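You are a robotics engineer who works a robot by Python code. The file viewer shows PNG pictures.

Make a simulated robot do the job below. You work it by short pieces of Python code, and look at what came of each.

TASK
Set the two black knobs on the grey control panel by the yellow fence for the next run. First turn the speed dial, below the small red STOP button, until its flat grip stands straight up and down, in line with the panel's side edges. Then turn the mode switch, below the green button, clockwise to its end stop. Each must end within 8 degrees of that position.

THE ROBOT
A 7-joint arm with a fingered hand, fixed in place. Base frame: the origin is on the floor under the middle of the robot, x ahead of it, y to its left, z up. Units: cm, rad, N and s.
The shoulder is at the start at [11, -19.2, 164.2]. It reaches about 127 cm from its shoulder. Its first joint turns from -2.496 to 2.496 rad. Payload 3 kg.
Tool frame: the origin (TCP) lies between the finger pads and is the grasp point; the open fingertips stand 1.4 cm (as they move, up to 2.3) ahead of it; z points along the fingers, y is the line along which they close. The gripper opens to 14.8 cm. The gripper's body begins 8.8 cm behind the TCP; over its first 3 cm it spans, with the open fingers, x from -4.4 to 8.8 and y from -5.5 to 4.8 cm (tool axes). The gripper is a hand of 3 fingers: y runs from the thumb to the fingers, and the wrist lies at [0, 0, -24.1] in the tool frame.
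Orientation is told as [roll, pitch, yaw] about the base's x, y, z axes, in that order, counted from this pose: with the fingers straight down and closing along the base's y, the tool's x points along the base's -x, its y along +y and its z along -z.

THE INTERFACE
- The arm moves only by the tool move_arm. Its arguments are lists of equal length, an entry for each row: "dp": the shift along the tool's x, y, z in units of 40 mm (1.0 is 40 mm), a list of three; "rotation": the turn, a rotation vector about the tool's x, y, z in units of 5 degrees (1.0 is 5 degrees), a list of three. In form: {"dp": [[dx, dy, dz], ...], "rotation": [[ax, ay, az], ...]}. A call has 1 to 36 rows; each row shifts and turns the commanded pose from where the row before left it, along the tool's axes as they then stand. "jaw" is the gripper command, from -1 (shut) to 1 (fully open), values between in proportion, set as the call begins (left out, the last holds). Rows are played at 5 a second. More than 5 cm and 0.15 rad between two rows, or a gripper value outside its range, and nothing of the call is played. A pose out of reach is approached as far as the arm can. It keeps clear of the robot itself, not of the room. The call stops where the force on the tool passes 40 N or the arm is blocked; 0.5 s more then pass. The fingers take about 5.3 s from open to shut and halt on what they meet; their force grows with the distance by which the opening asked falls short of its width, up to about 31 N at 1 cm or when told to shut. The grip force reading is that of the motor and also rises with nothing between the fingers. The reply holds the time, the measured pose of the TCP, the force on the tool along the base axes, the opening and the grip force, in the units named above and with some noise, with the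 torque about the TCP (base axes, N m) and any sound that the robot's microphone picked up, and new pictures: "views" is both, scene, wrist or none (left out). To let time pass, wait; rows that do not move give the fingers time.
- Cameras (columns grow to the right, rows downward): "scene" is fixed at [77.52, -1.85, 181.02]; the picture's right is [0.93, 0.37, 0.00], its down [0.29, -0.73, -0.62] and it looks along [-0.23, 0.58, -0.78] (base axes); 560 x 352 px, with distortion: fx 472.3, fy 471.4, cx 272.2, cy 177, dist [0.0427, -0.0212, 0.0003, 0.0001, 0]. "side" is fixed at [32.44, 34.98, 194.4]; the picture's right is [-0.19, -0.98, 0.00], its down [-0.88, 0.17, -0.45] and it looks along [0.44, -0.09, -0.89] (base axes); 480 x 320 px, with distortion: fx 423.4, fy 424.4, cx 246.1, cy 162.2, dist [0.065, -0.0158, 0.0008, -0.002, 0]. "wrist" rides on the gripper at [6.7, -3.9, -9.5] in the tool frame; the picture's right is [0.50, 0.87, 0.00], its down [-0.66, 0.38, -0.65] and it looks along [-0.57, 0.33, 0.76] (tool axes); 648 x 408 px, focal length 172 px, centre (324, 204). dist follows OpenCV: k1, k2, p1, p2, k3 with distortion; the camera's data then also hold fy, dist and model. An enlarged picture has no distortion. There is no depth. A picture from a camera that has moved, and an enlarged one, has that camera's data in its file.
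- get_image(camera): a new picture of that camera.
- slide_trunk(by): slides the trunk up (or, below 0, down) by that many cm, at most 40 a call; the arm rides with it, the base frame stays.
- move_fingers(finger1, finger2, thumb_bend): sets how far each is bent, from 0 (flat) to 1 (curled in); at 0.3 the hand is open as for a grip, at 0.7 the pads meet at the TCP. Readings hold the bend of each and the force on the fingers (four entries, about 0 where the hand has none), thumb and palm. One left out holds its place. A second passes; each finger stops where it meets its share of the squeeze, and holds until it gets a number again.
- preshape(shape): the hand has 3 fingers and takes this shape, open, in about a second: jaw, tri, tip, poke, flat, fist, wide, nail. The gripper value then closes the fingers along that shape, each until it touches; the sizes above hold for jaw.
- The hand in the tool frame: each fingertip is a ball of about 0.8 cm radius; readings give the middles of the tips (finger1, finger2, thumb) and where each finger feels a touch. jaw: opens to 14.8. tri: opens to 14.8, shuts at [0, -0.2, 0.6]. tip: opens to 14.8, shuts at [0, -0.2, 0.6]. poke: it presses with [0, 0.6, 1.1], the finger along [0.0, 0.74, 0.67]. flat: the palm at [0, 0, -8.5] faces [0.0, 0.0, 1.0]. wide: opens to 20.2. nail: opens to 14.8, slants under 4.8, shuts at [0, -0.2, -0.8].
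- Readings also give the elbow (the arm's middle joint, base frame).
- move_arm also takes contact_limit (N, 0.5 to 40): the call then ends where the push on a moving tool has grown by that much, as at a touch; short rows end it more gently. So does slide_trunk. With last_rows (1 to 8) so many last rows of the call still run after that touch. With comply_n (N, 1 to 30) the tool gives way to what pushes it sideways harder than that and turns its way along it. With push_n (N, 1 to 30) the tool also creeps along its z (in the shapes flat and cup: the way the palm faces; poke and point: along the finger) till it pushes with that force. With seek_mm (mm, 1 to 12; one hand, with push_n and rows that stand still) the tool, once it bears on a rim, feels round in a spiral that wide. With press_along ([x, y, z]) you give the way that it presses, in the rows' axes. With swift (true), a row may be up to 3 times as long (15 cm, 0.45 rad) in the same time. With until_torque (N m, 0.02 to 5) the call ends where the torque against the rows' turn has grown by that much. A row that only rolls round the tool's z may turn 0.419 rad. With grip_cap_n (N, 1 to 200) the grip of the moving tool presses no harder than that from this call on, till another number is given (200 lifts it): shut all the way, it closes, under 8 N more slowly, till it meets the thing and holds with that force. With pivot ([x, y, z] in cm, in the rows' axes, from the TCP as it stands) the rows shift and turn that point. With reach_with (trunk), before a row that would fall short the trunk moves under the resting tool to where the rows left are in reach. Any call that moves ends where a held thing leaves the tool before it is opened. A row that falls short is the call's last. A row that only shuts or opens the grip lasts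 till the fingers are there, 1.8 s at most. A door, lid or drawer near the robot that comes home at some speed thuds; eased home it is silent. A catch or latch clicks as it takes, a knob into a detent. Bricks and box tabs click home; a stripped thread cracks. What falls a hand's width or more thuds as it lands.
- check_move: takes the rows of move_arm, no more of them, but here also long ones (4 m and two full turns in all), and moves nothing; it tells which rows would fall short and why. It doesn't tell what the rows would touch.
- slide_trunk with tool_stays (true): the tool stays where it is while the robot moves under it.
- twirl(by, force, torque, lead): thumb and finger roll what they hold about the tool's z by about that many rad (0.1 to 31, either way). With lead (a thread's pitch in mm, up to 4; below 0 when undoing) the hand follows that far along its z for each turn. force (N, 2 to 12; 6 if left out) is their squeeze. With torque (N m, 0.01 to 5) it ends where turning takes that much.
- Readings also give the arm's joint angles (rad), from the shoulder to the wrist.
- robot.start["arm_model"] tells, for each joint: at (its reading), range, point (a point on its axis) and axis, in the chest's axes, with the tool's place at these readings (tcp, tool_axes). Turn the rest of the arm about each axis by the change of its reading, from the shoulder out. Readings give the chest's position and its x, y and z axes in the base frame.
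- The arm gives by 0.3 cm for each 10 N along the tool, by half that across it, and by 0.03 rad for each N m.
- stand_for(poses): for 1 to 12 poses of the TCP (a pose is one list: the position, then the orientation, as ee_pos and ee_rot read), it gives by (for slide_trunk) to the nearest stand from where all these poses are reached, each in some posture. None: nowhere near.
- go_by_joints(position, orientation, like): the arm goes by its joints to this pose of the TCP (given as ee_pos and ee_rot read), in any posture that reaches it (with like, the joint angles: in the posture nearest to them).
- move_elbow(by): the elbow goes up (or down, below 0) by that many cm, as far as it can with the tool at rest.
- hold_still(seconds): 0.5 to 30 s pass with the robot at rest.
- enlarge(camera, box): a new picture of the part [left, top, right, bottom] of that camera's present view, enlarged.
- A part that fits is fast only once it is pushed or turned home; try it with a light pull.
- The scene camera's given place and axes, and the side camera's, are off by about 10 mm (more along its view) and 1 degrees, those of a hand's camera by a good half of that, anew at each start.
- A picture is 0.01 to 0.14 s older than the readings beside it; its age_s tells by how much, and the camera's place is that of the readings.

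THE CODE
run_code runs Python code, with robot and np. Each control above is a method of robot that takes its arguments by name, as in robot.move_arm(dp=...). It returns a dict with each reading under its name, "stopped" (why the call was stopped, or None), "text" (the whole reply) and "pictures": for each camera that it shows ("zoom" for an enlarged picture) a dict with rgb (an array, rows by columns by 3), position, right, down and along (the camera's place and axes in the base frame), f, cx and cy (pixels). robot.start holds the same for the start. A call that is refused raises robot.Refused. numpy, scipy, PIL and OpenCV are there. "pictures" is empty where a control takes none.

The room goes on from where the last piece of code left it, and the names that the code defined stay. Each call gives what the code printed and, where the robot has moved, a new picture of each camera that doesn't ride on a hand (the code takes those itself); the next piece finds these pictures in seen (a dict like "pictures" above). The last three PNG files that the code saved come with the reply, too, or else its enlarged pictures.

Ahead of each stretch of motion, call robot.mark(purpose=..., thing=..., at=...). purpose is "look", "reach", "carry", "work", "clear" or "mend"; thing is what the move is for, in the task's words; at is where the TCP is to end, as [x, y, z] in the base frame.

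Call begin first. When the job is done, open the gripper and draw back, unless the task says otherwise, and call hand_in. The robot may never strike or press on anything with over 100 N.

Request:
begin()

```text
The code runs in /workdir/runs/start0.
clock: 0.0
ee_pos: [35.76, 54.78, 132.44]
ee_rot: [-0.001, 0.002, 0.001]
wrist_force: [-0.3, 0.9, 0.0]
wrist_torque: [0.01, 0.0, 0.0]
grip_width: 14.8
finger_force: 0.0
shape: jaw
bend: [0.3, 0.3, 0.3]
finger forces: [0.0, 0.0, 0.1, 0.0, 0.1, 0.0]
fingertips: [[7.13, 4.14, 0.61], [-7.1, 4.06, 0.58], [0.08, -8.27, 0.63]]
joint angles: [-1.901, 0.59, 0.424, 0.091, -0.171, -0.686, -0.59]
elbow: [21.33, 32.83, 157.52]
trunk travel left (down, up): [-75.9, 13.1]
chest position: [-0.07, 0.05, 155.69]
chest axes: [[1.0, 0.0, -0.0005], [0.0, 1.0, -0.001], [0.0005, 0.001, 1.0]]
at 0 s; pictures: scene, side
```

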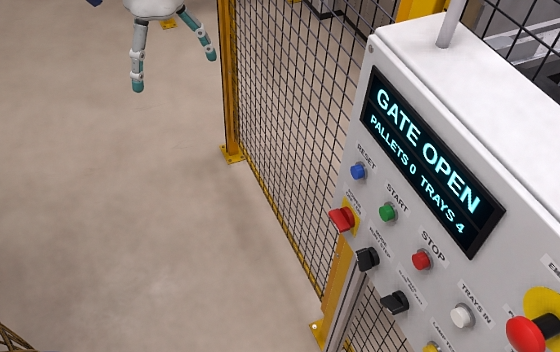

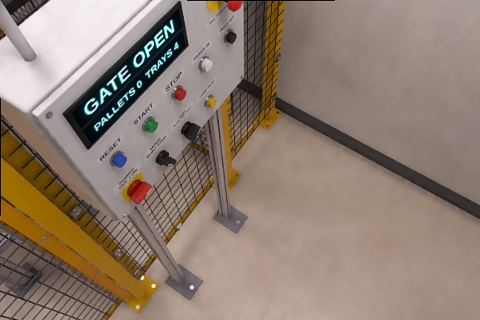

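```python
from PIL import Image
import json
print(robot.start.keys())
print(robot.start['arm_model'])
for k,v in robot.start['pictures'].items(): print(k,{a:b for a,b in v.items() if a!='rgb'})
a=robot.enlarge(camera='scene',box=[320,190,480,350])
b=robot.enlarge(camera='side',box=[110,80,240,210])
for n,r in (('a',a),('b',b)):
    p=r['pictures']['zoom']; print({a:b for a,b in p.items() if a!='rgb'},p['rgb'].shape)
    Image.fromarray(p['rgb']).save(n+'.png')
w=robot.get_image(camera='wrist'); Image.fromarray(w['pictures']['wrist']['rgb']).save('w.png')
```

```text
dict_keys(['stopped', 'text', 'clock', 'ee_pos', 'ee_rot', 'wrist_force', 'wrist_torque', 'grip_width', 'finger_force', 'shape', 'bend', 'finger forces', 'fingertips', 'joint angles', 'elbow', 'trunk travel left (down, up)', 'chest position', 'chest axes', 'pictures', 'arm_model'])
{'at': [-1.90136, 0.59079, 0.42429, 0.09023, -0.17122, -0.68661, -0.59044], 'range': [[-2.46091, 2.46091], [-0.41888, 0.64577], [-0.62832, 0.62832], [-0.29671, 0.64577], [-2.86234, 2.86234], [-0.68068, 0.68068], [-3.00197, 3.00197]], 'point': [[10.92, -19.36, 8.49], [7.1, -8.19, -9.62], [5.37, 6.96, -6.56], [21.31, 33.0, 1.81], [25.21, 38.83, 5.55], [35.67, 54.49, 1.04], [35.67, 54.49, -4.96]], 'axis': [[0.0005, 0.001, -1.0], [2.8375, 0.9738, 0.0023], [-0.1291, 0.3806, -1.9592], [3.4556, -1.9229, -0.6012], [0.4901, 0.7336, 0.4708], [2.4945, -1.6665, -0.0002], [0.0005, 0.0009, -1.0]], 'slides': [False, False, False, False, False, False, False], 'tcp': [35.68, 54.51, -23.03], 'tool_axes': [[-1.0, -0.0015, -0.0005], [-0.0015, 1.0, 0.0009], [0.0005, 0.0009, -1.0]]}
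scene {'position': array([ 77.52,  -1.85, 181.02]), 'right': array([0.9298, 0.3682, 0.    ]), 'down': array([ 0.2875, -0.7261, -0.6246]), 'along': array([-0.2299,  0.5807, -0.781 ]), 'f': 472.3, 'cx': 272.2, 'cy': 177.0, 'fy': 471.4, 'dist': array([ 0.0427, -0.0212,  0.0003,  0.0001,  0.    ]), 'model': 'radial', 'age_s': 0.089}
wrist {'position': array([ 29.1 ,  51.05, 141.97]), 'right': array([-5.014e-01,  8.653e-01, -4.000e-04]), 'down': array([0.6549, 0.3798, 0.6535]), 'along': array([ 0.5655,  0.3274, -0.757 ]), 'f': 171.7, 'cx': 324.0, 'cy': 204.0, 'age_s': 0.045}
side {'position': array([ 32.44,  34.98, 194.4 ]), 'right': array([-0.1903, -0.9817,  0.    ]), 'down': array([-0.8756,  0.1697, -0.4522]), 'along': array([ 0.4439, -0.0861, -0.8919]), 'f': 423.4, 'cx': 246.1, 'cy': 162.2, 'fy': 424.4, 'dist': array([ 0.065 , -0.0158,  0.0008, -0.002 ,  0.    ]), 'model': 'radial', 'age_s': 0.068}
{'position': array([ 77.52,  -1.85, 181.02]), 'right': array([0.9298, 0.3682, 0.    ]), 'down': array([ 0.2875, -0.7261, -0.6246]), 'along': array([-0.2299,  0.5807, -0.781 ]), 'f': 1037.4, 'cx': 1.2, 'cy': -28.5, 'age_s': 0.089} (350, 560, 3)
{'position': array([ 32.44,  34.98, 194.4 ]), 'right': array([-0.1903, -0.9817,  0.    ]), 'down': array([-0.8756,  0.1697, -0.4522]), 'along': array([ 0.4439, -0.0861, -0.8919]), 'f': 1046.9, 'cx': 414.3, 'cy': 202.2, 'age_s': 0.068} (320, 480, 3)
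at 0 s; pictures: a.png, b.png, w.png
```

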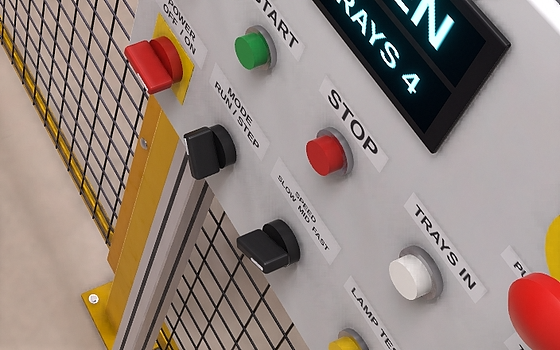

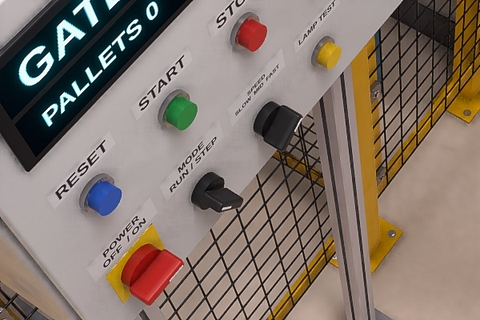

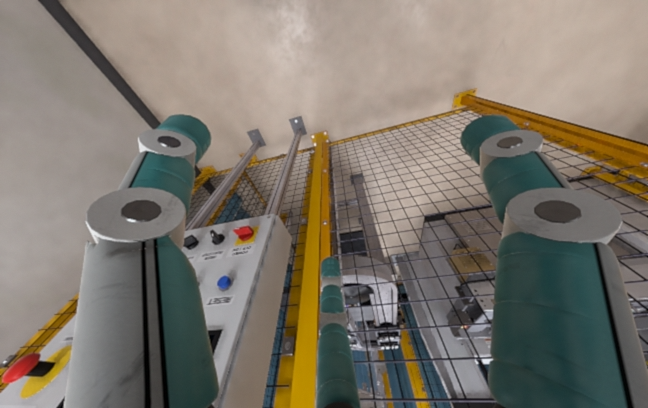

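```python
Z={}
def zoom(name,cam,box,scale=2):
    r=robot.enlarge(camera=cam,box=box); p=r['pictures']['zoom']; Z[name]=p
    im=Image.fromarray(p['rgb']); im=im.resize((im.width*scale,im.height*scale),Image.LANCZOS); im.save(name+'.png'); p['scale']=scale
    print(name,p['f'],p['cx'],p['cy'],p['rgb'].shape)
zoom('s1','scene',[340,240,436,330])
zoom('d1','side',[140,115,215,175])
zoom('w1','wrist',[170,210,290,310])
```

```text
s1 1842.6 -169.3 -244.9 (350, 560, 3)
d1 2266.4 605.3 251.7 (320, 480, 3)
w1 700.5 707.5 -24.5 (408, 648, 3)
at 0 s; pictures: s1.png, d1.png, w1.png
```

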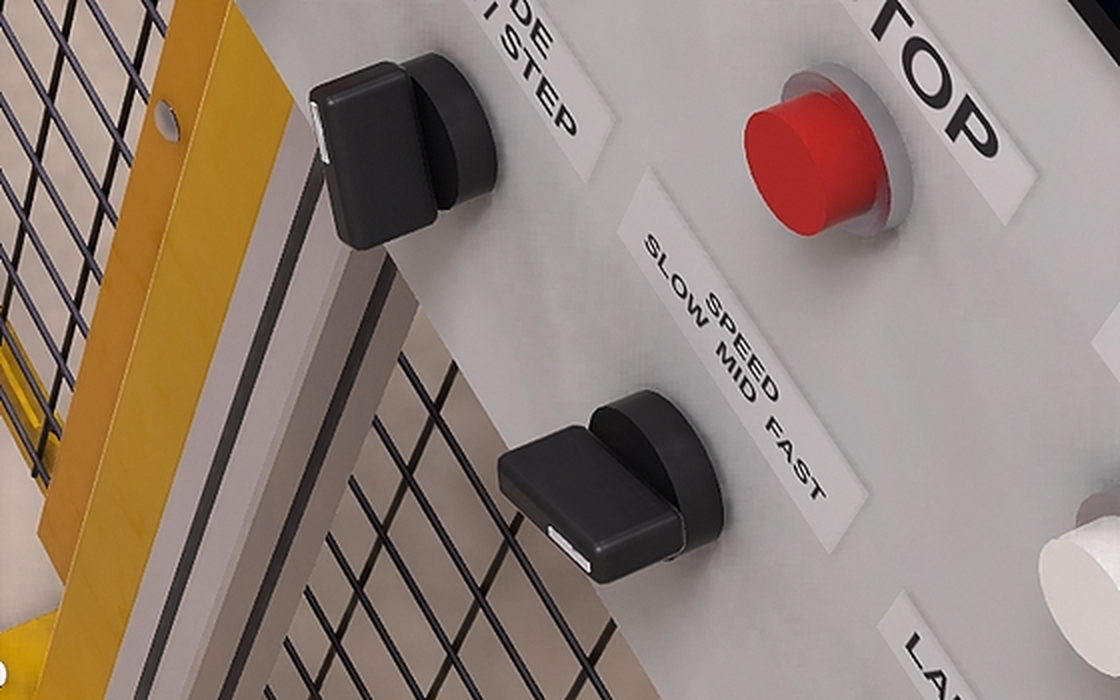

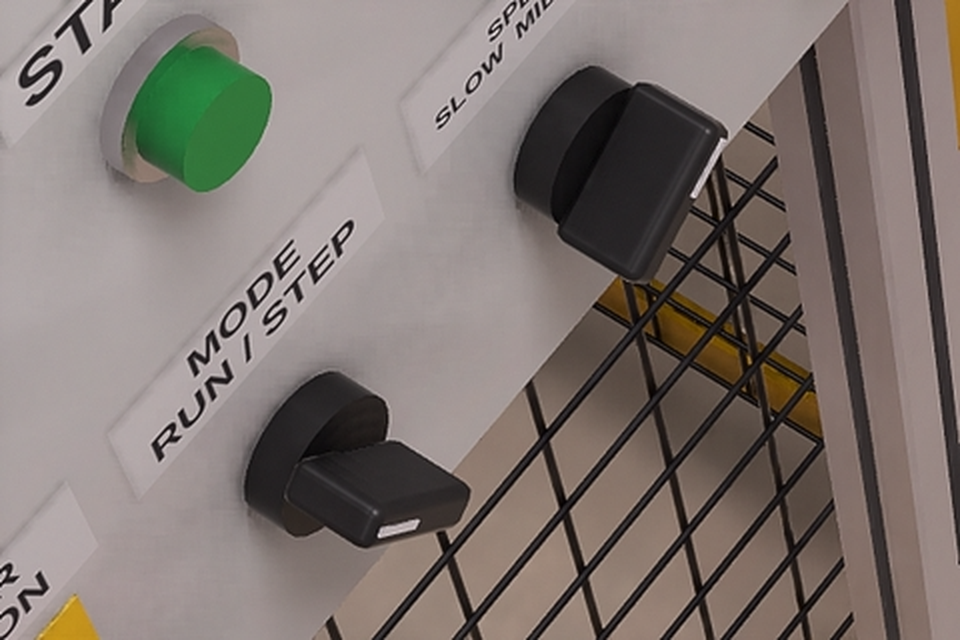

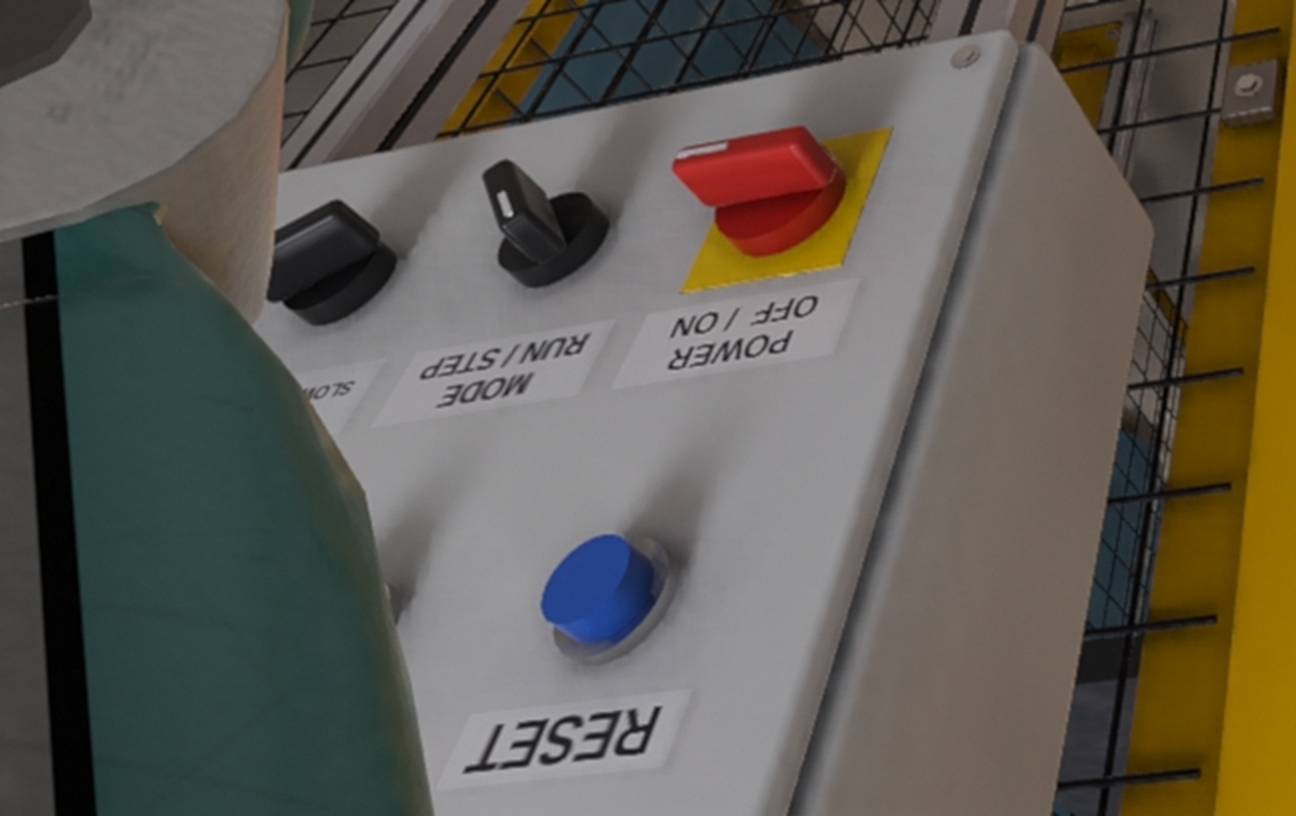

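```python
zoom('s2','scene',[320,130,440,250])
zoom('d2','side',[85,110,185,225])
zoom('d3','side',[155,35,255,125])
```

```text
s2 1376.3 -32.8 137.0 (350, 560, 3)
d2 1184.8 547.9 145.2 (320, 480, 3)
d3 1516.4 386.4 452.2 (320, 480, 3)
at 0 s; pictures: s2.png, d2.png, d3.png
```

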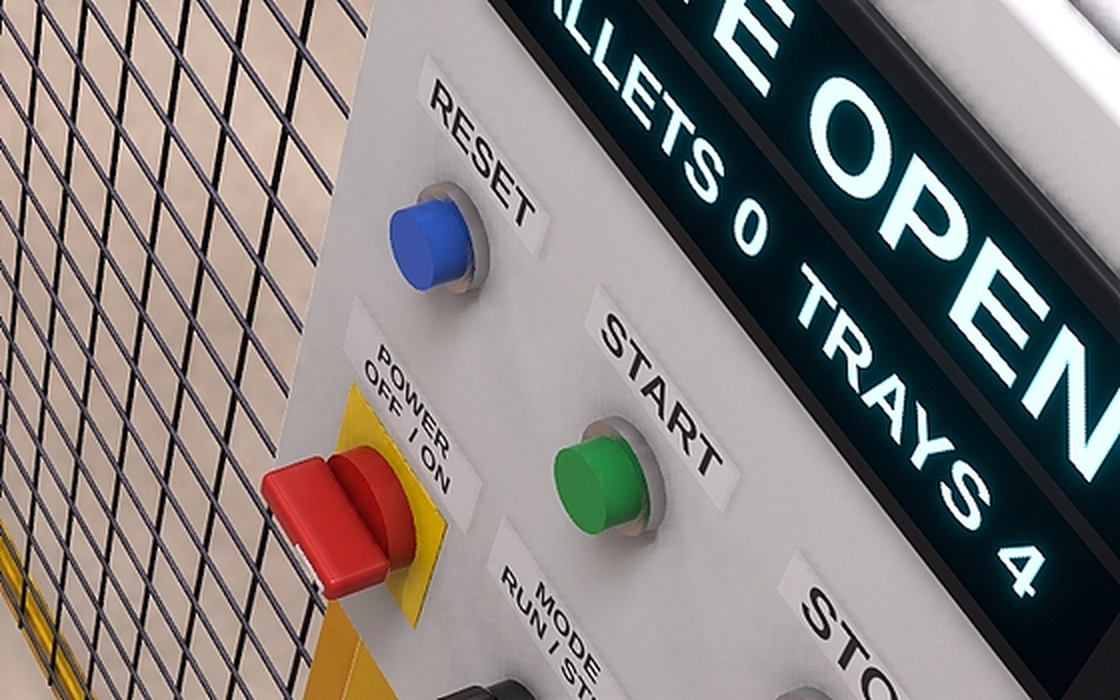

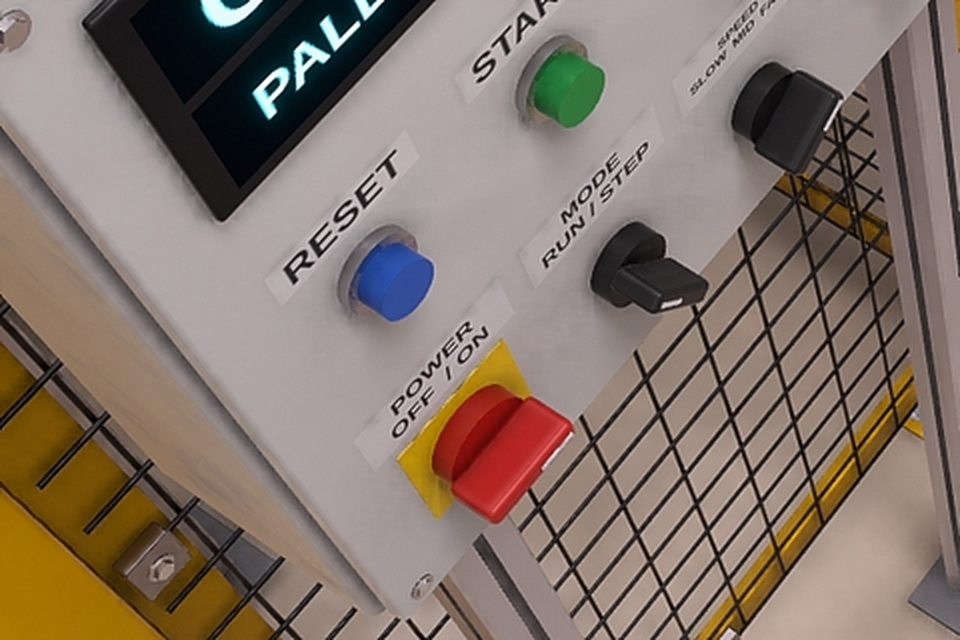

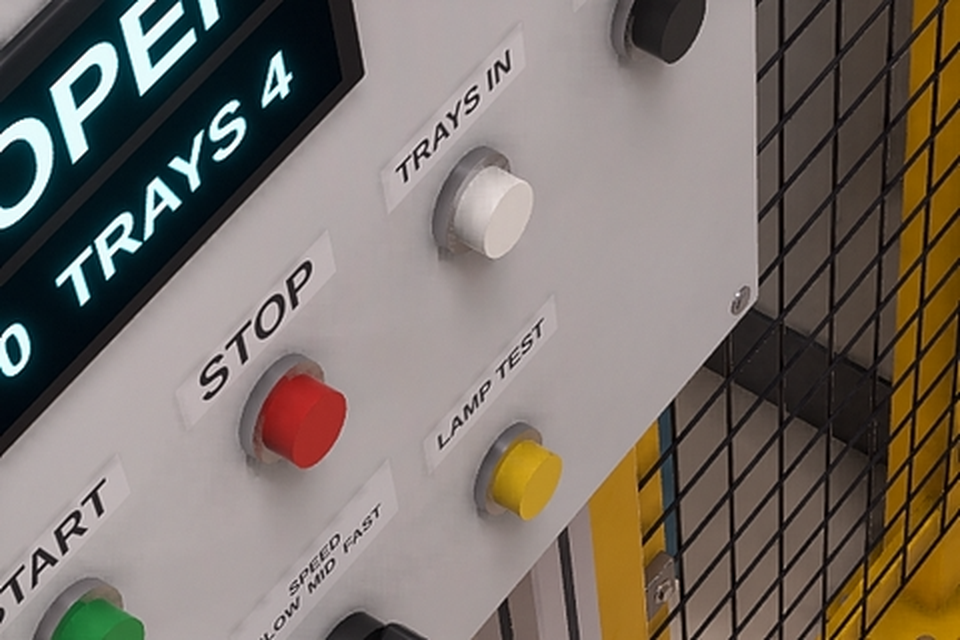

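```python
zoom('s3','scene',[340,20,540,270])
zoom('d4','side',[25,0,215,160])
zoom('s4','scene',[400,230,560,352])
```

```text
s3 662.6 158.6 219.4 (350, 560, 3)
d4 857.0 486.5 324.3 (320, 480, 3)
s4 1359.8 -263.6 -150.8 (350, 560, 3)
at 0 s; pictures: s3.png, d4.png, s4.png
```

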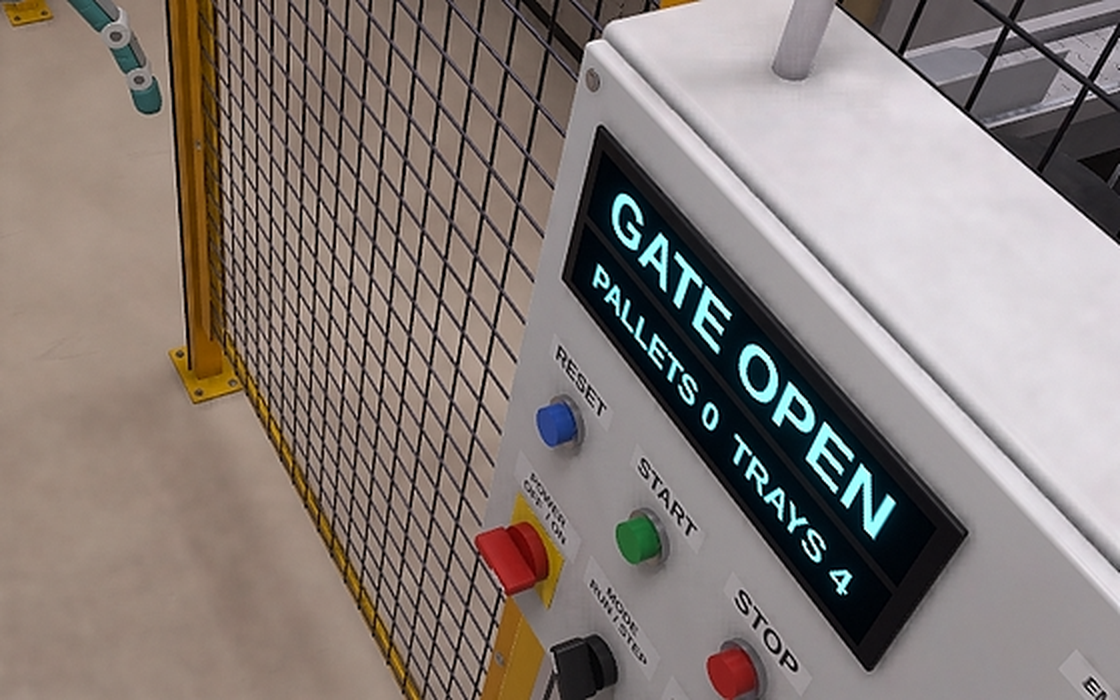

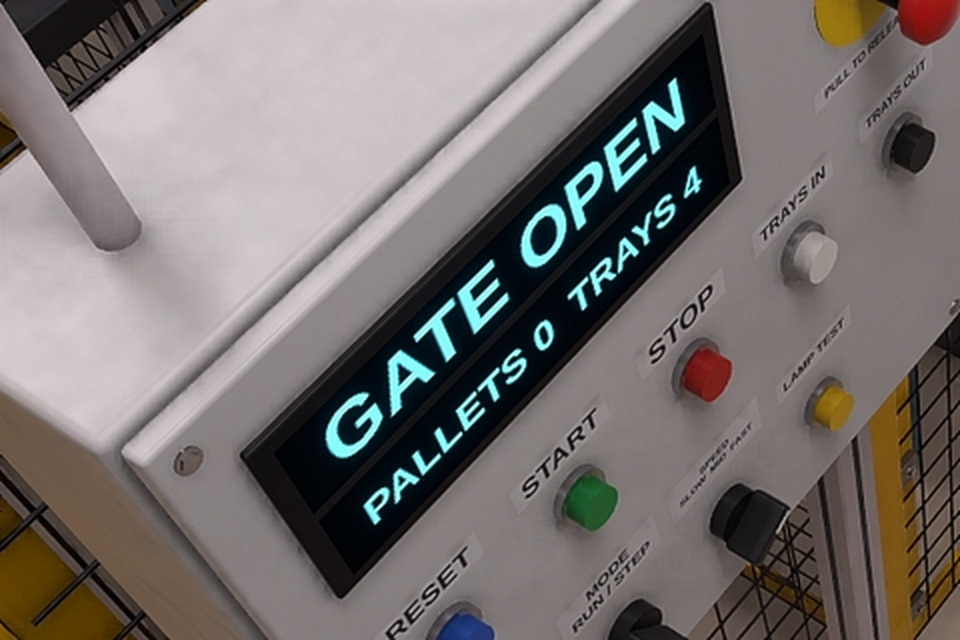

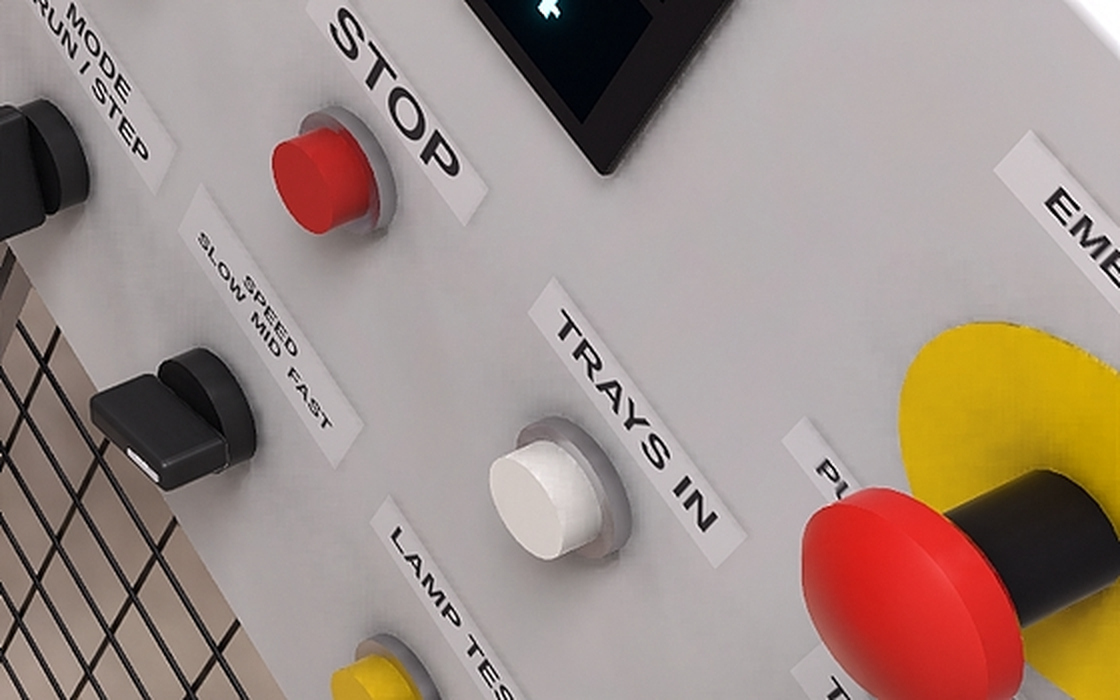

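```python
from scipy.optimize import least_squares
from scipy.spatial.transform import Rotation as Rot
obs={
'blue':[('s2',412,249),('d2',407,287),('w1',585,576)],
'green':[('s2',580,491),('d1',228,137),('d2',581,97)],
'red':[('s1',785,173),('d3',320,429)],
'white':[('s4',526,507),('d3',508,220)],
'yTL':[('s2',355,383),('d2',396,459),('w1',841,265)],
'yTR':[('s2',447,522),('d2',503,339),('w1',681,292)],
'yBL':[('d2',438,518),('w1',891,128)],
'scrBL':[('d2',422,586),('w1',964,56)],
'scrTL':[('s3',593,80),('d4',188,461)],
'dTL':[('s3',598,127),('d4',243,453)],
'dBL':[('s3',562,278),('d4',340,598),('d2',222,221)],
'dBR':[('s3',869,670),('d4',742,181),('s4',606,176),('d3',364,75)],
'dTR':[('s3',966,533),('d4',711,4)],
'modeTR':[('s1',617,119),('d1',364,146),('w1',373,428)],
'modeBR':[('s1',587,183),('d1',386,217),('w1',411,352)],
'modeTL':[('s2',504,515),('d1',107,435),('w1',581,394)],
'modeBL':[('s2',487,565),('d1',139,498),('w1',613,320)],
'spTL':[('s1',649,167),('d1',400,101)],
'spBL':[('s1',617,233),('d1',422,175),('w1',386,359)],
'spTR':[('s1',869,494),('d3',390,460)],
'spBR':[('s1',832,553),('d3',398,508)],
'stopTR':[('s1',1039,175),('d3',328,229)],
'stopBR':[('s1',1006,225),('d3',336,270)],
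'mk_mode':[('s1',320,133),('d1',399,528),('w1',504,204)],
'mk_speed':[('s1',570,549),('d1',709,168)],
}
camof=lambda n:{'s':0,'d':1,'w':2}[n[0]]
def proj(p,X,d=None):
    R=np.array([p['right'],p['down'],p['along']]);c=p['position']
    if d is not None:
        R=Rot.from_rotvec(d[3:]).as_matrix()@R; c=c+np.array([p['right'],p['down'],p['along']]).T@d[:3]
    v=R@(np.asarray(X)-c); s=p.get('scale',1)
    return np.array([p['f']*v[0]/v[2]+p['cx'],p['f']*v[1]/v[2]+p['cy']])*s
def ray(p,u,v,d=None):
    R=np.array([p['right'],p['down'],p['along']]);c=p['position']
    if d is not None:
        c=c+R.T@d[:3];R=Rot.from_rotvec(d[3:]).as_matrix()@R
    s=p.get('scale',1); r=R.T@np.array([(u/s-p['cx'])/p['f'],(v/s-p['cy'])/p['f'],1]); return c,r/np.linalg.norm(r)
def tri(o,D=None):
    A=np.zeros((3,3));b=np.zeros(3)
    for n,u,v in o:
        c,r=ray(Z[n],u,v,None if D is None else D[camof(n)]);M=np.eye(3)-np.outer(r,r);A+=M;b+=M@c
    return np.linalg.solve(A,b)
def BA(obs):
    names=list(obs); X0=np.array([tri(obs[k]) for k in names])
    def res(x):
        D=x[:18].reshape(3,6);X=x[18:].reshape(-1,3);r=[]
        for k,P in zip(names,X):
            for n,u,v in obs[k]: r+=list((proj(Z[n],P,D[camof(n)])-[u,v])/2.)
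        sig=np.array([[.6,.6,1,.011,.011,.011]]*2+[[.35,.35,.5,.006,.006,.006]])
        return np.r_[r,(D/sig).ravel()]
    s=least_squares(res,np.r_[np.zeros(18),X0.ravel()],loss='soft_l1')
    D=s.x[:18].reshape(3,6);X=dict(zip(names,s.x[18:].reshape(-1,3)))
    return D,X,dict(zip(names,X0)),s
np.set_printoptions(precision=3,suppress=True,linewidth=150)
D,X,X0,s=BA(obs);print(D,s.cost)
for k in X: print(k,X[k],X0[k],[np.round(proj(Z[n],X[k],D[camof(n)])-[u,v],1) for n,u,v in obs[k]])
pl=np.array([X[k] for k in X if k[:2] in('yT','yB','mo','sp','st','sc')]);c0=pl.mean(0);U,S,V=np.linalg.svd(pl-c0);print(c0,V[2],S)
for k in X: print(k,round((X[k]-c0)@V[2],2),end='; ')
```

```text
[[ 0.061 -1.06  -0.861 -0.032 -0.002  0.015]
 [-0.015 -0.078  0.488  0.003 -0.001 -0.001]
 [-0.058 -0.159  0.118 -0.002  0.001 -0.002]] 12.03168025628478
blue [ 71.396  50.307 124.641] [ 72.486  49.786 123.049] [array([-0. , -0.2]), array([ 1.2, -0.1]), array([0.6, 0.3])]
green [ 77.67   44.064 124.419] [ 79.405  44.067 120.937] [array([-1.4,  0.8]), array([-1.1, -1.4]), array([0.6, 1.1])]
red [ 83.957  37.719 124.511] [ 85.475  37.094 121.203] [array([ 0.1, -0.1]), array([0.2, 0.2])]
white [ 90.187  31.455 124.545] [ 91.751  30.567 121.579] [array([ 0.2, -0.1]), array([0.2, 0.2])]
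yTL [ 70.183  53.467 114.328] [ 71.445  53.023 112.164] [array([ 0.2, -0.4]), array([ 0.3, -0.1]), array([-0. , -0.3])]
yTR [ 74.279  49.323 114.328] [ 75.551  48.713 112.353] [array([-0.5,  1. ]), array([-1.5,  0.3]), array([-0.3,  0.5])]
yBL [ 70.125  53.402 108.543] [ 70.219  53.567 108.783] [array([-0.4, -0. ]), array([-0.3, -0.2])]
scrBL [ 68.679  54.836 105.543] [ 68.774  55.001 105.777] [array([0.4, 0. ]), array([0.3, 0.3])]
scrTL [ 69.382  55.126 144.487] [ 70.675  55.719 141.141] [array([-0.9,  0.7]), array([-0.5, -0.6])]
dTL [ 70.368  53.779 143.011] [ 71.642  54.214 139.677] [array([ 1.7, -1.2]), array([0.8, 1. ])]
dBL [ 70.05   53.717 132.859] [ 71.635  54.393 129.236] [array([-0.3,  0.2]), array([0.6, 0.2]), array([-0.5, -0.3])]
dBR [ 88.876  34.849 132.752] [ 90.36   34.182 130.04 ] [array([0.1, 1.4]), array([-0.3, -1.2]), array([-0.6, -0.2]), array([-0.4, -0. ])]
dTR [ 89.146  34.858 142.892] [ 90.54   34.284 140.626] [array([ 0., -0.]), array([0., 0.])]
modeTR [ 81.329  42.361 117.587] [ 82.545  41.591 116.035] [array([ 0.3, -0.1]), array([-1.1,  0.1]), array([-1.8, -1.5])]
modeBR [ 81.224  42.321 115.011] [ 82.47   41.492 113.33 ] [array([-0.8,  0.5]), array([ 0.8, -0.3]), array([2.6, 2.8])]
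modeTL [ 75.896  47.848 117.567] [ 77.117  47.216 115.821] [array([ 0.4, -0.8]), array([-0.4, -0.2]), array([-1., -2.])]
modeBL [ 75.818  47.774 115.02 ] [ 77.079  47.124 113.141] [array([-0.3,  0.4]), array([0., 0.]), array([0.3, 0.6])]
spTL [ 82.183  41.509 117.615] [ 83.777  41.013 113.69 ] [array([ 1.2, -0.7]), array([1. , 0.9])]
spBL [ 82.1    41.504 114.921] [ 83.351  40.682 113.295] [array([ 1.1, -0.9]), array([0.9, 0.5]), array([-0.1, -0.6])]
spTR [ 87.532  36.074 117.612] [ 89.193  35.306 113.993] [array([-0.5,  0.3]), array([-0.8, -0.7])]
spBR [ 87.501  36.083 115.023] [ 89.198  35.3   111.258] [array([ 0.3, -0.2]), array([0.4, 0.3])]
stopTR [ 87.431  36.507 128.642] [ 88.979  35.863 125.634] [array([ 0.1, -0.1]), array([0.2, 0.2])]
stopBR [ 87.374  36.505 126.948] [ 88.941  35.848 123.853] [array([ 0.3, -0.2]), array([0.5, 0.5])]
mk_mode [ 75.686  43.159 112.179] [ 76.96   42.364 110.277] [array([-0.2,  0.2]), array([-0.1,  0. ]), array([0. , 0.3])]
mk_speed [ 82.994  35.829 111.951] [ 84.566  35.009 107.983] [array([-0.5,  0.3]), array([-0.5, -0.4])]
[ 78.736  44.976 118.212] [-0.71  -0.704  0.019] [39.017 33.336  0.09 ]
blue 1.58; green 1.52; red 1.52; white 1.51; yTL 0.02; yTR 0.03; yBL -0.0; scrBL -0.04; scrTL -0.01; dTL 0.21; dBL 0.29; dBR 0.21; dTR 0.2; modeTR -0.01; modeBR 0.04; modeTL -0.02; modeBL 0.04; spTL -0.02; spBL -0.01; spTR 0.01; spBR -0.02; stopTR -0.01; stopBR -0.0; mk_mode 3.33; mk_speed 3.3;
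at 0 s; pictures: none, as the robot has not moved
```

```python
zoom('w2','wrist',[235,105,345,175])
zoom('d5','side',[115,195,285,320])
zoom('s5','scene',[285,295,365,352])
```

```text
w2 1000.7 522.2 577.0 (408, 648, 3)
d5 1097.2 358.1 -84.2 (320, 480, 3)
s5 2922.7 -45.4 -728.7 (350, 560, 3)
at 0 s; pictures: w2.png, d5.png, s5.png
```

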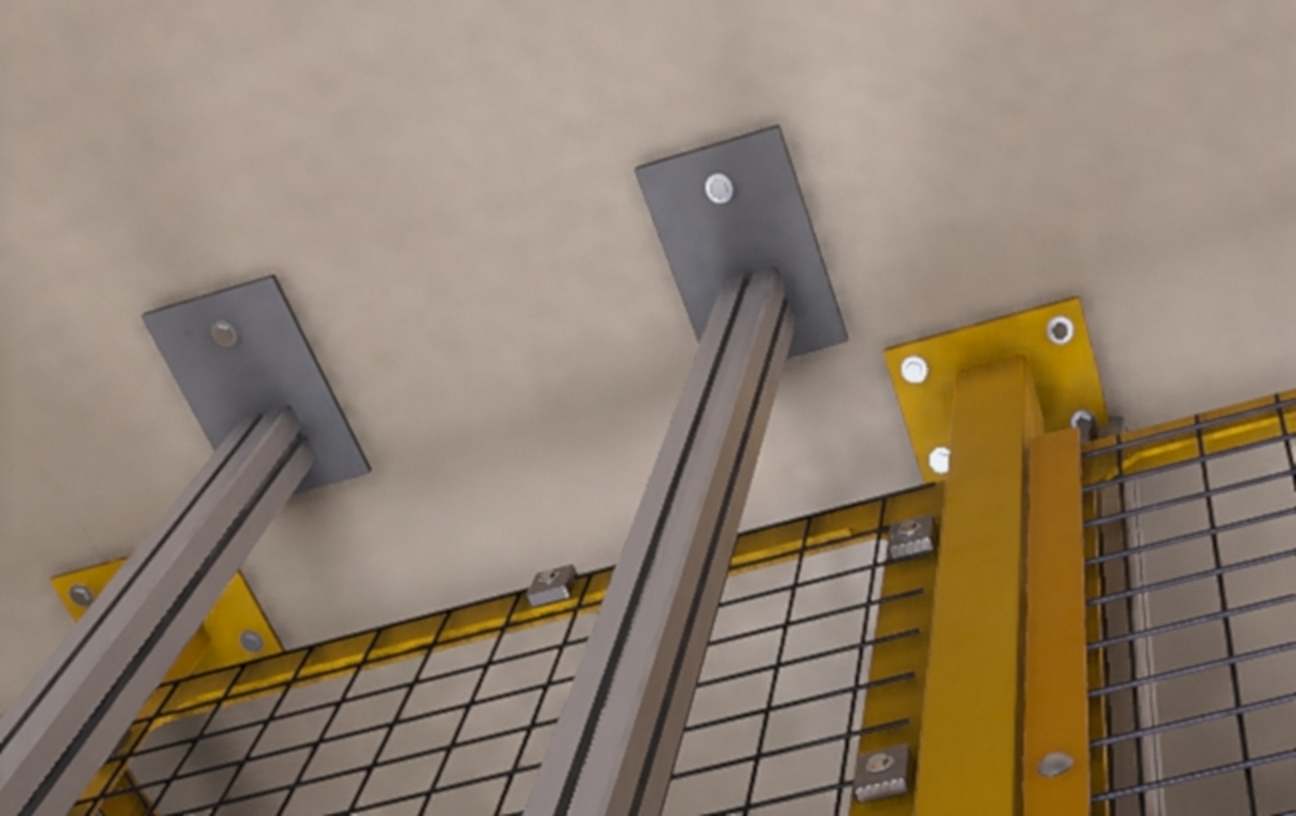

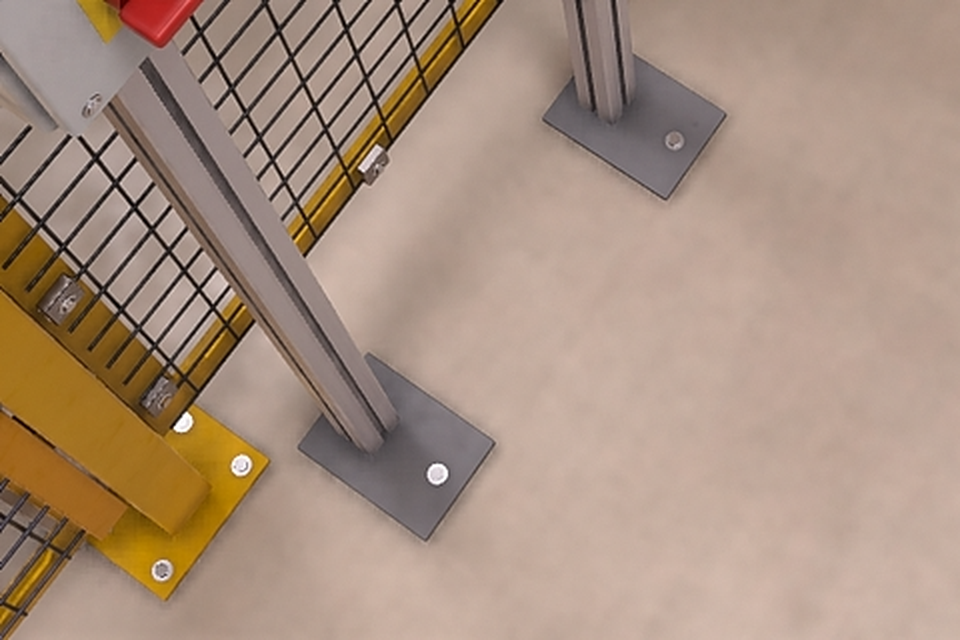

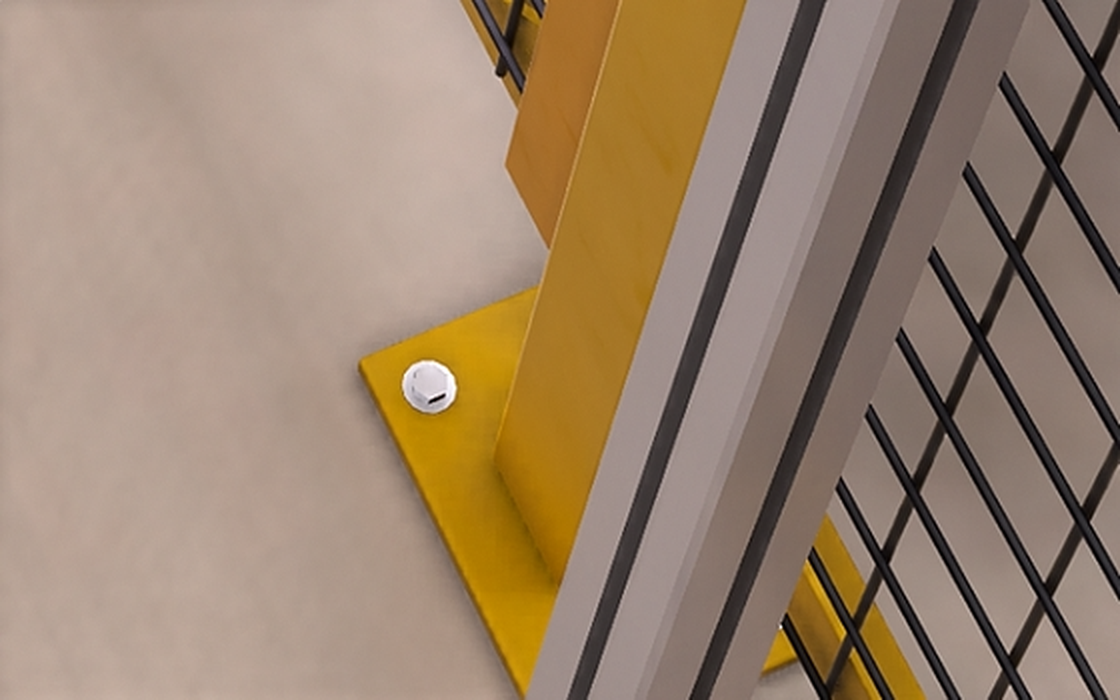

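```python
zoom('s6','scene',[110,0,240,105])
zoom('s7','scene',[195,125,275,180])
zoom('w3','wrist',[425,70,510,125])
```

```text
s6 1579.4 603.2 589.8 (350, 560, 3)
s7 3000.3 516.1 330.8 (350, 560, 3)
w3 1273.6 -740.5 994.0 (408, 648, 3)
at 0 s; pictures: s6.png, s7.png, w3.png
```

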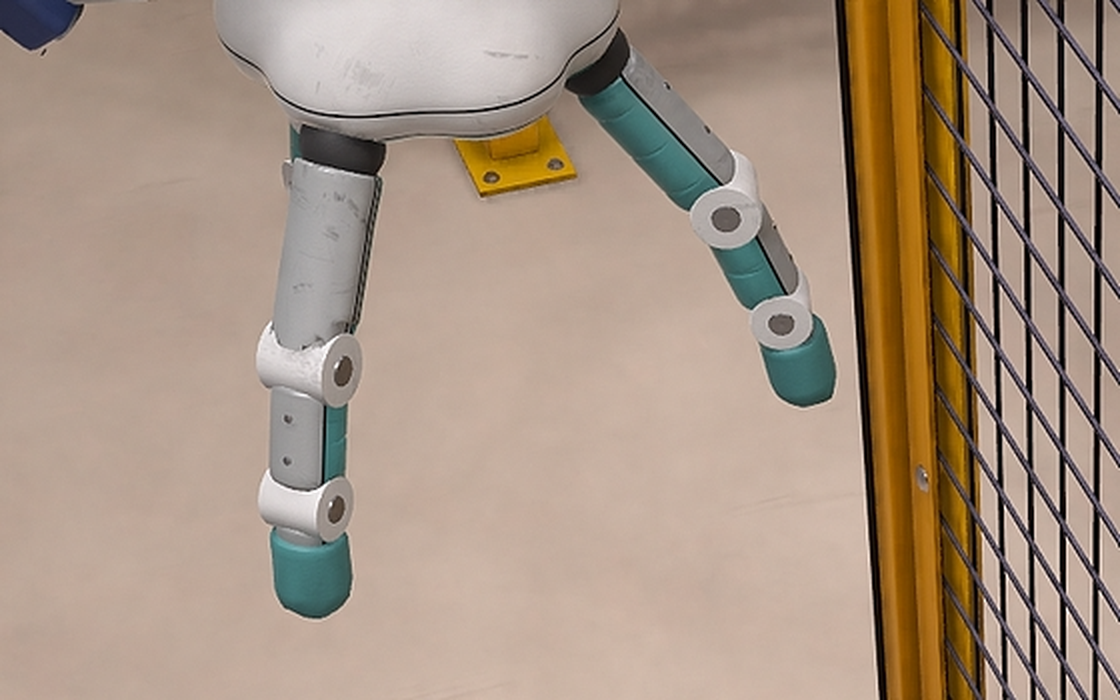

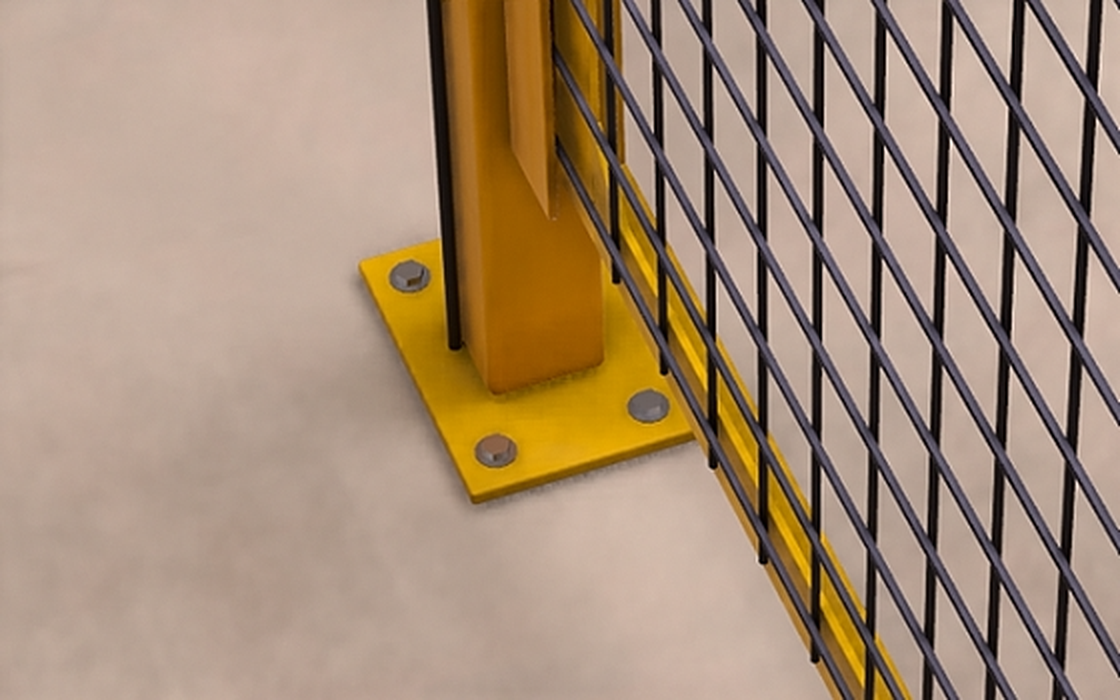

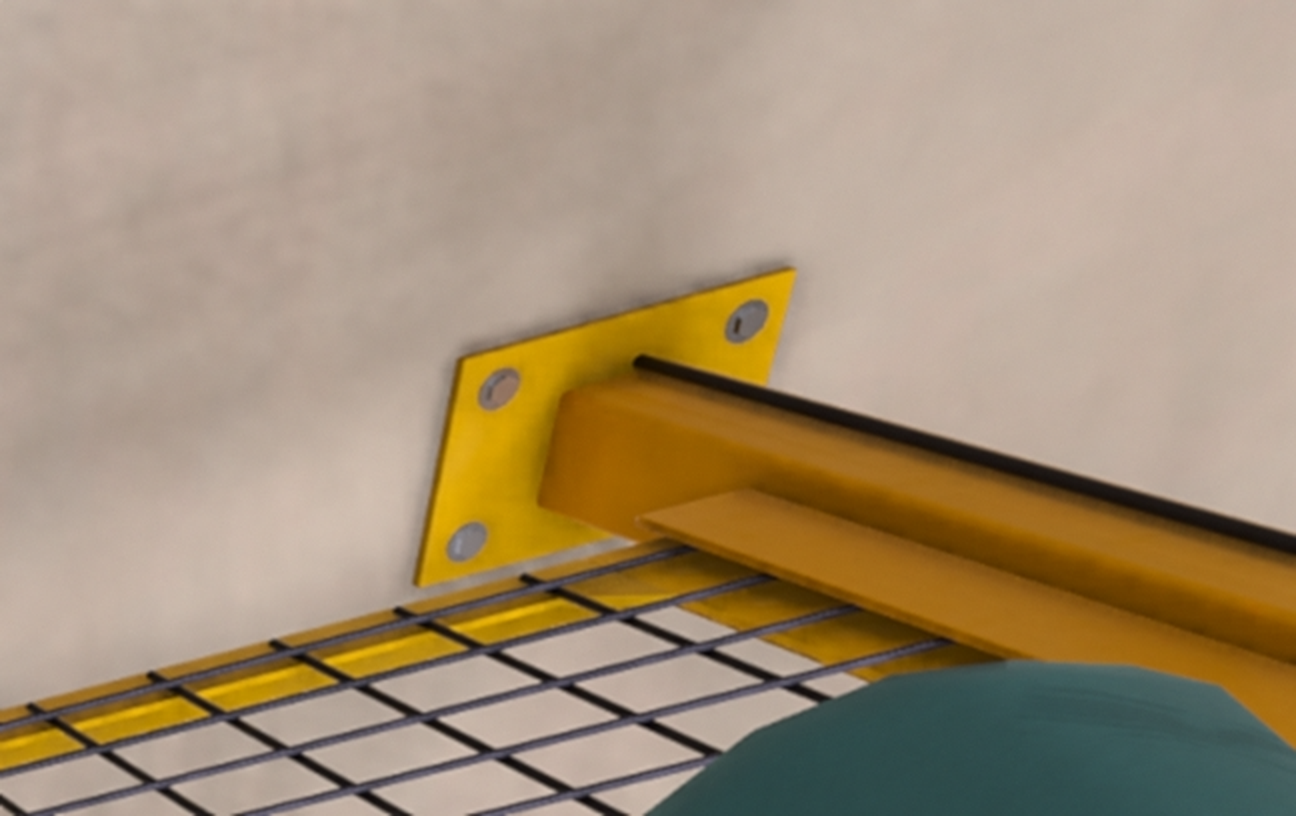

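```python
obs.update({
'f1':[('s5',429,386),('d5',162,570),('w2',1060,329)],
'f2':[('d5',241,465),('w2',914,369)],
'f3':[('d5',437,474),('w2',719,188)],
'f4':[('d5',674,141),('w2',223,333)],
'f5':[('s7',410,276),('w3',746,321)],
'f6':[('s7',496,450),('w3',499,389)],
'f7':[('s7',648,406),('w3',466,541)],
})
R0=np.diag([-1.,1,-1])
def pose(r): return np.array(r['ee_pos'],float), Rot.from_euler('xyz',r['ee_rot']).as_matrix()@R0
P0,Rs=pose(robot.start)
ft=np.array(robot.start['fingertips'])
known=[(P0+Rs@ft[2],'s6',313,581),(P0+Rs@ft[1],'s6',802,374)]
onplane=lambda k:k[:2] in('yT','yB','mo','sp','st','sc','p_')
def BA(obs,known):
    names=list(obs); X0=np.array([tri(obs[k]) for k in names])
    def res(x):
        D=x[:18].reshape(3,6);ph,dd=x[18:20];X=x[20:].reshape(-1,3);r=[]
        a=np.array([np.cos(ph),np.sin(ph),0])
        for k,P in zip(names,X):
            for n,u,v in obs[k]: r+=list((proj(Z[n],P,D[camof(n)])-[u,v])/1.5)
            if k[0]=='f': r.append((P[2]-1.1)/.4)
            if onplane(k): r.append((P@a-dd)/.05)
        for P,n,u,v in known: r+=list((proj(Z[n],P,D[camof(n)])-[u,v])/6.)
        sig=np.array([[.6,.6,1,.011,.011,.011]]*2+[[.35,.35,.5,.006,.006,.006]])
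        return np.r_[r,(D/sig).ravel()]
    s=least_squares(res,np.r_[np.zeros(18),.78,87,X0.ravel()])
    D=s.x[:18].reshape(3,6);X=dict(zip(names,s.x[20:].reshape(-1,3)))
    return D,X,s
D,X,s=BA(obs,known);print(D,s.cost,np.degrees(s.x[18]),s.x[19])
ph,dd=s.x[18:20];A=np.array([np.cos(ph),np.sin(ph),0]);Rr=np.cross(A,[0,0,1.]);Up=np.array([0,0,1.])
for k in X: print(k,X[k],np.array([X[k]@Rr,X[k][2],dd-X[k]@A]),[np.round(proj(Z[n],X[k],D[camof(n)])-[u,v],1) for n,u,v in obs[k]])
for P,n,u,v in known: print(proj(Z[n],P,D[0])-[u,v])
```

```text
[[-0.528 -0.639 -1.248 -0.021 -0.021  0.019]
 [ 0.366 -0.423  1.357  0.001  0.002 -0.002]
 [-0.503 -0.74   1.136  0.004 -0.001 -0.   ]] 34.46641888810535 44.84043557041048 88.39454427483727
blue [ 72.594  50.189 123.45 ] [ 15.6  123.45   1.53] [array([0.6, 0.5]), array([0.4, 1.5]), array([0.1, 0.9])]
green [ 78.902  43.832 123.362] [ 24.556 123.362   1.539] [array([-0.8,  0.6]), array([-0.9, -1.1]), array([0.7, 1.3])]
red [ 85.248  37.43  123.447] [ 33.571 123.447   1.555] [array([ 0.4, -0.3]), array([0.6, 0.6])]
white [ 91.59   31.112 123.424] [ 42.523 123.424   1.512] [array([ 0.5, -0.3]), array([0.6, 0.5])]
yTL [ 71.548  53.432 112.861] [ 12.564 112.861  -0.015] [array([-0.4, -0.2]), array([-0.1, -0.3]), array([-0.3, -0.3])]
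yTR [ 75.689  49.231 112.898] [ 18.462 112.898   0.011] [array([-0.7,  1.3]), array([-1.9, -0.1]), array([-0.3,  0.5])]
yBL [ 71.551  53.395 106.924] [ 12.592 106.924   0.009] [array([-0.6, -0.5]), array([-0.2, -0.5])]
scrBL [ 70.099  54.861 103.851] [ 10.529 103.851   0.005] [array([ 0.2, -0.2]), array([0.3, 0.1])]
scrTL [ 70.22   54.78  143.907] [ 10.671 143.907  -0.024] [array([-0.7, -0.6]), array([ 0.6, -0. ])]
dTL [ 71.253  53.471 142.373] [ 12.328 142.373   0.166] [array([ 2.4, -1.9]), array([1.4, 1.6])]
dBL [ 71.115  53.511 131.983] [ 12.202 131.983   0.236] [array([ 0.3, -0.2]), array([0.7, 0.3]), array([-0.4, -0.1])]
dBR [ 90.076  34.526 131.905] [ 39.034 131.905   0.179] [array([0.1, 1.4]), array([-0.3, -1.1]), array([-0.6, -0.3]), array([-0.5,  0. ])]
dTR [ 90.126  34.515 142.298] [ 39.077 142.298   0.151] [array([-0.2,  0.2]), array([-0.2, -0.2])]
modeTR [ 82.745  42.163 116.293] [ 28.45  116.293  -0.009] [array([0.1, 0.1]), array([-1.5,  0.1]), array([-1.9, -1.6])]
modeBR [ 82.695  42.129 113.632] [ 28.438 113.632   0.051] [array([-0.9,  0.9]), array([ 0.6, -1. ]), array([2.9, 2.2])]
modeTL [ 77.25   47.711 116.256] [ 20.641 116.256  -0.024] [array([ 0. , -0.6]), array([-0.8, -0.1]), array([-1.7, -1.7])]
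modeBL [ 77.23   47.658 113.614] [ 20.665 113.614   0.028] [array([-0.5,  0.9]), array([-0.6, -0.4]), array([0.5, 0.4])]
spTL [ 83.606  41.296 116.329] [ 29.671 116.329  -0.007] [array([ 0.8, -0.7]), array([0.9, 0.7])]
spBL [ 83.576  41.302 113.552] [ 29.647 113.552   0.01 ] [array([ 0.7, -1. ]), array([ 0.7, -0.2]), array([ 0.2, -1.1])]
spTR [ 89.046  35.807 116.286] [ 37.399 116.286   0.005] [array([-0.5,  0.4]), array([-1. , -0.7])]
spBR [ 89.064  35.816 113.621] [ 37.406 113.621  -0.013] [array([-0. , -0.1]), array([0.5, 0. ])]
stopTR [ 88.692  36.195 127.7  ] [ 36.875 127.7    -0.017] [array([-0.1, -0.2]), array([0.5, 0.1])]
stopBR [ 88.674  36.203 125.95 ] [ 36.857 125.95   -0.01 ] [array([ 0.3, -0.3]), array([0.7, 0.4])]
mk_mode [ 77.106  42.977 110.72 ] [ 23.897 110.72    3.416] [array([-0.4,  0.1]), array([ 0.1, -0.3]), array([0.4, 0.2])]
mk_speed [ 84.521  35.563 110.451] [ 34.383 110.451   3.386] [array([-0.2,  0.1]), array([-0.2, -0.1])]
f1 [69.698 75.251  1.059] [ -4.212   1.059 -14.089] [array([ 0.3, -0.2]), array([0.3, 0.7]), array([-0.4, -0. ])]
f2 [77.074 67.929  1.063] [  6.181   1.063 -14.156] [array([0.1, 0.4]), array([-0.2,  0.3])]
f3 [73.106 51.534  1.073] [15.008  1.073  0.219] [array([0. , 0.3]), array([-0.1,  0.2])]
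f4 [98.49  26.12   1.129] [50.928  1.129  0.14 ] [array([0.6, 0.2]), array([0.3, 0.3])]
f5 [ -5.589 149.548   1.081] [-109.982    1.081  -13.095] [array([-0.2,  0.1]), array([0.1, 0.2])]
f6 [  1.789 142.159   1.112] [-99.539   1.112 -13.115] [array([ 0.2, -0.1]), array([-0.1, -0.3])]
f7 [  6.454 146.749   1.121] [-99.505   1.121 -19.659] [array([ 0.1, -0. ]), array([ 0. , -0.1])]
[-1.006  4.277]
[-0.604  3.199]
at 0 s; pictures: none, as the robot has not moved
```

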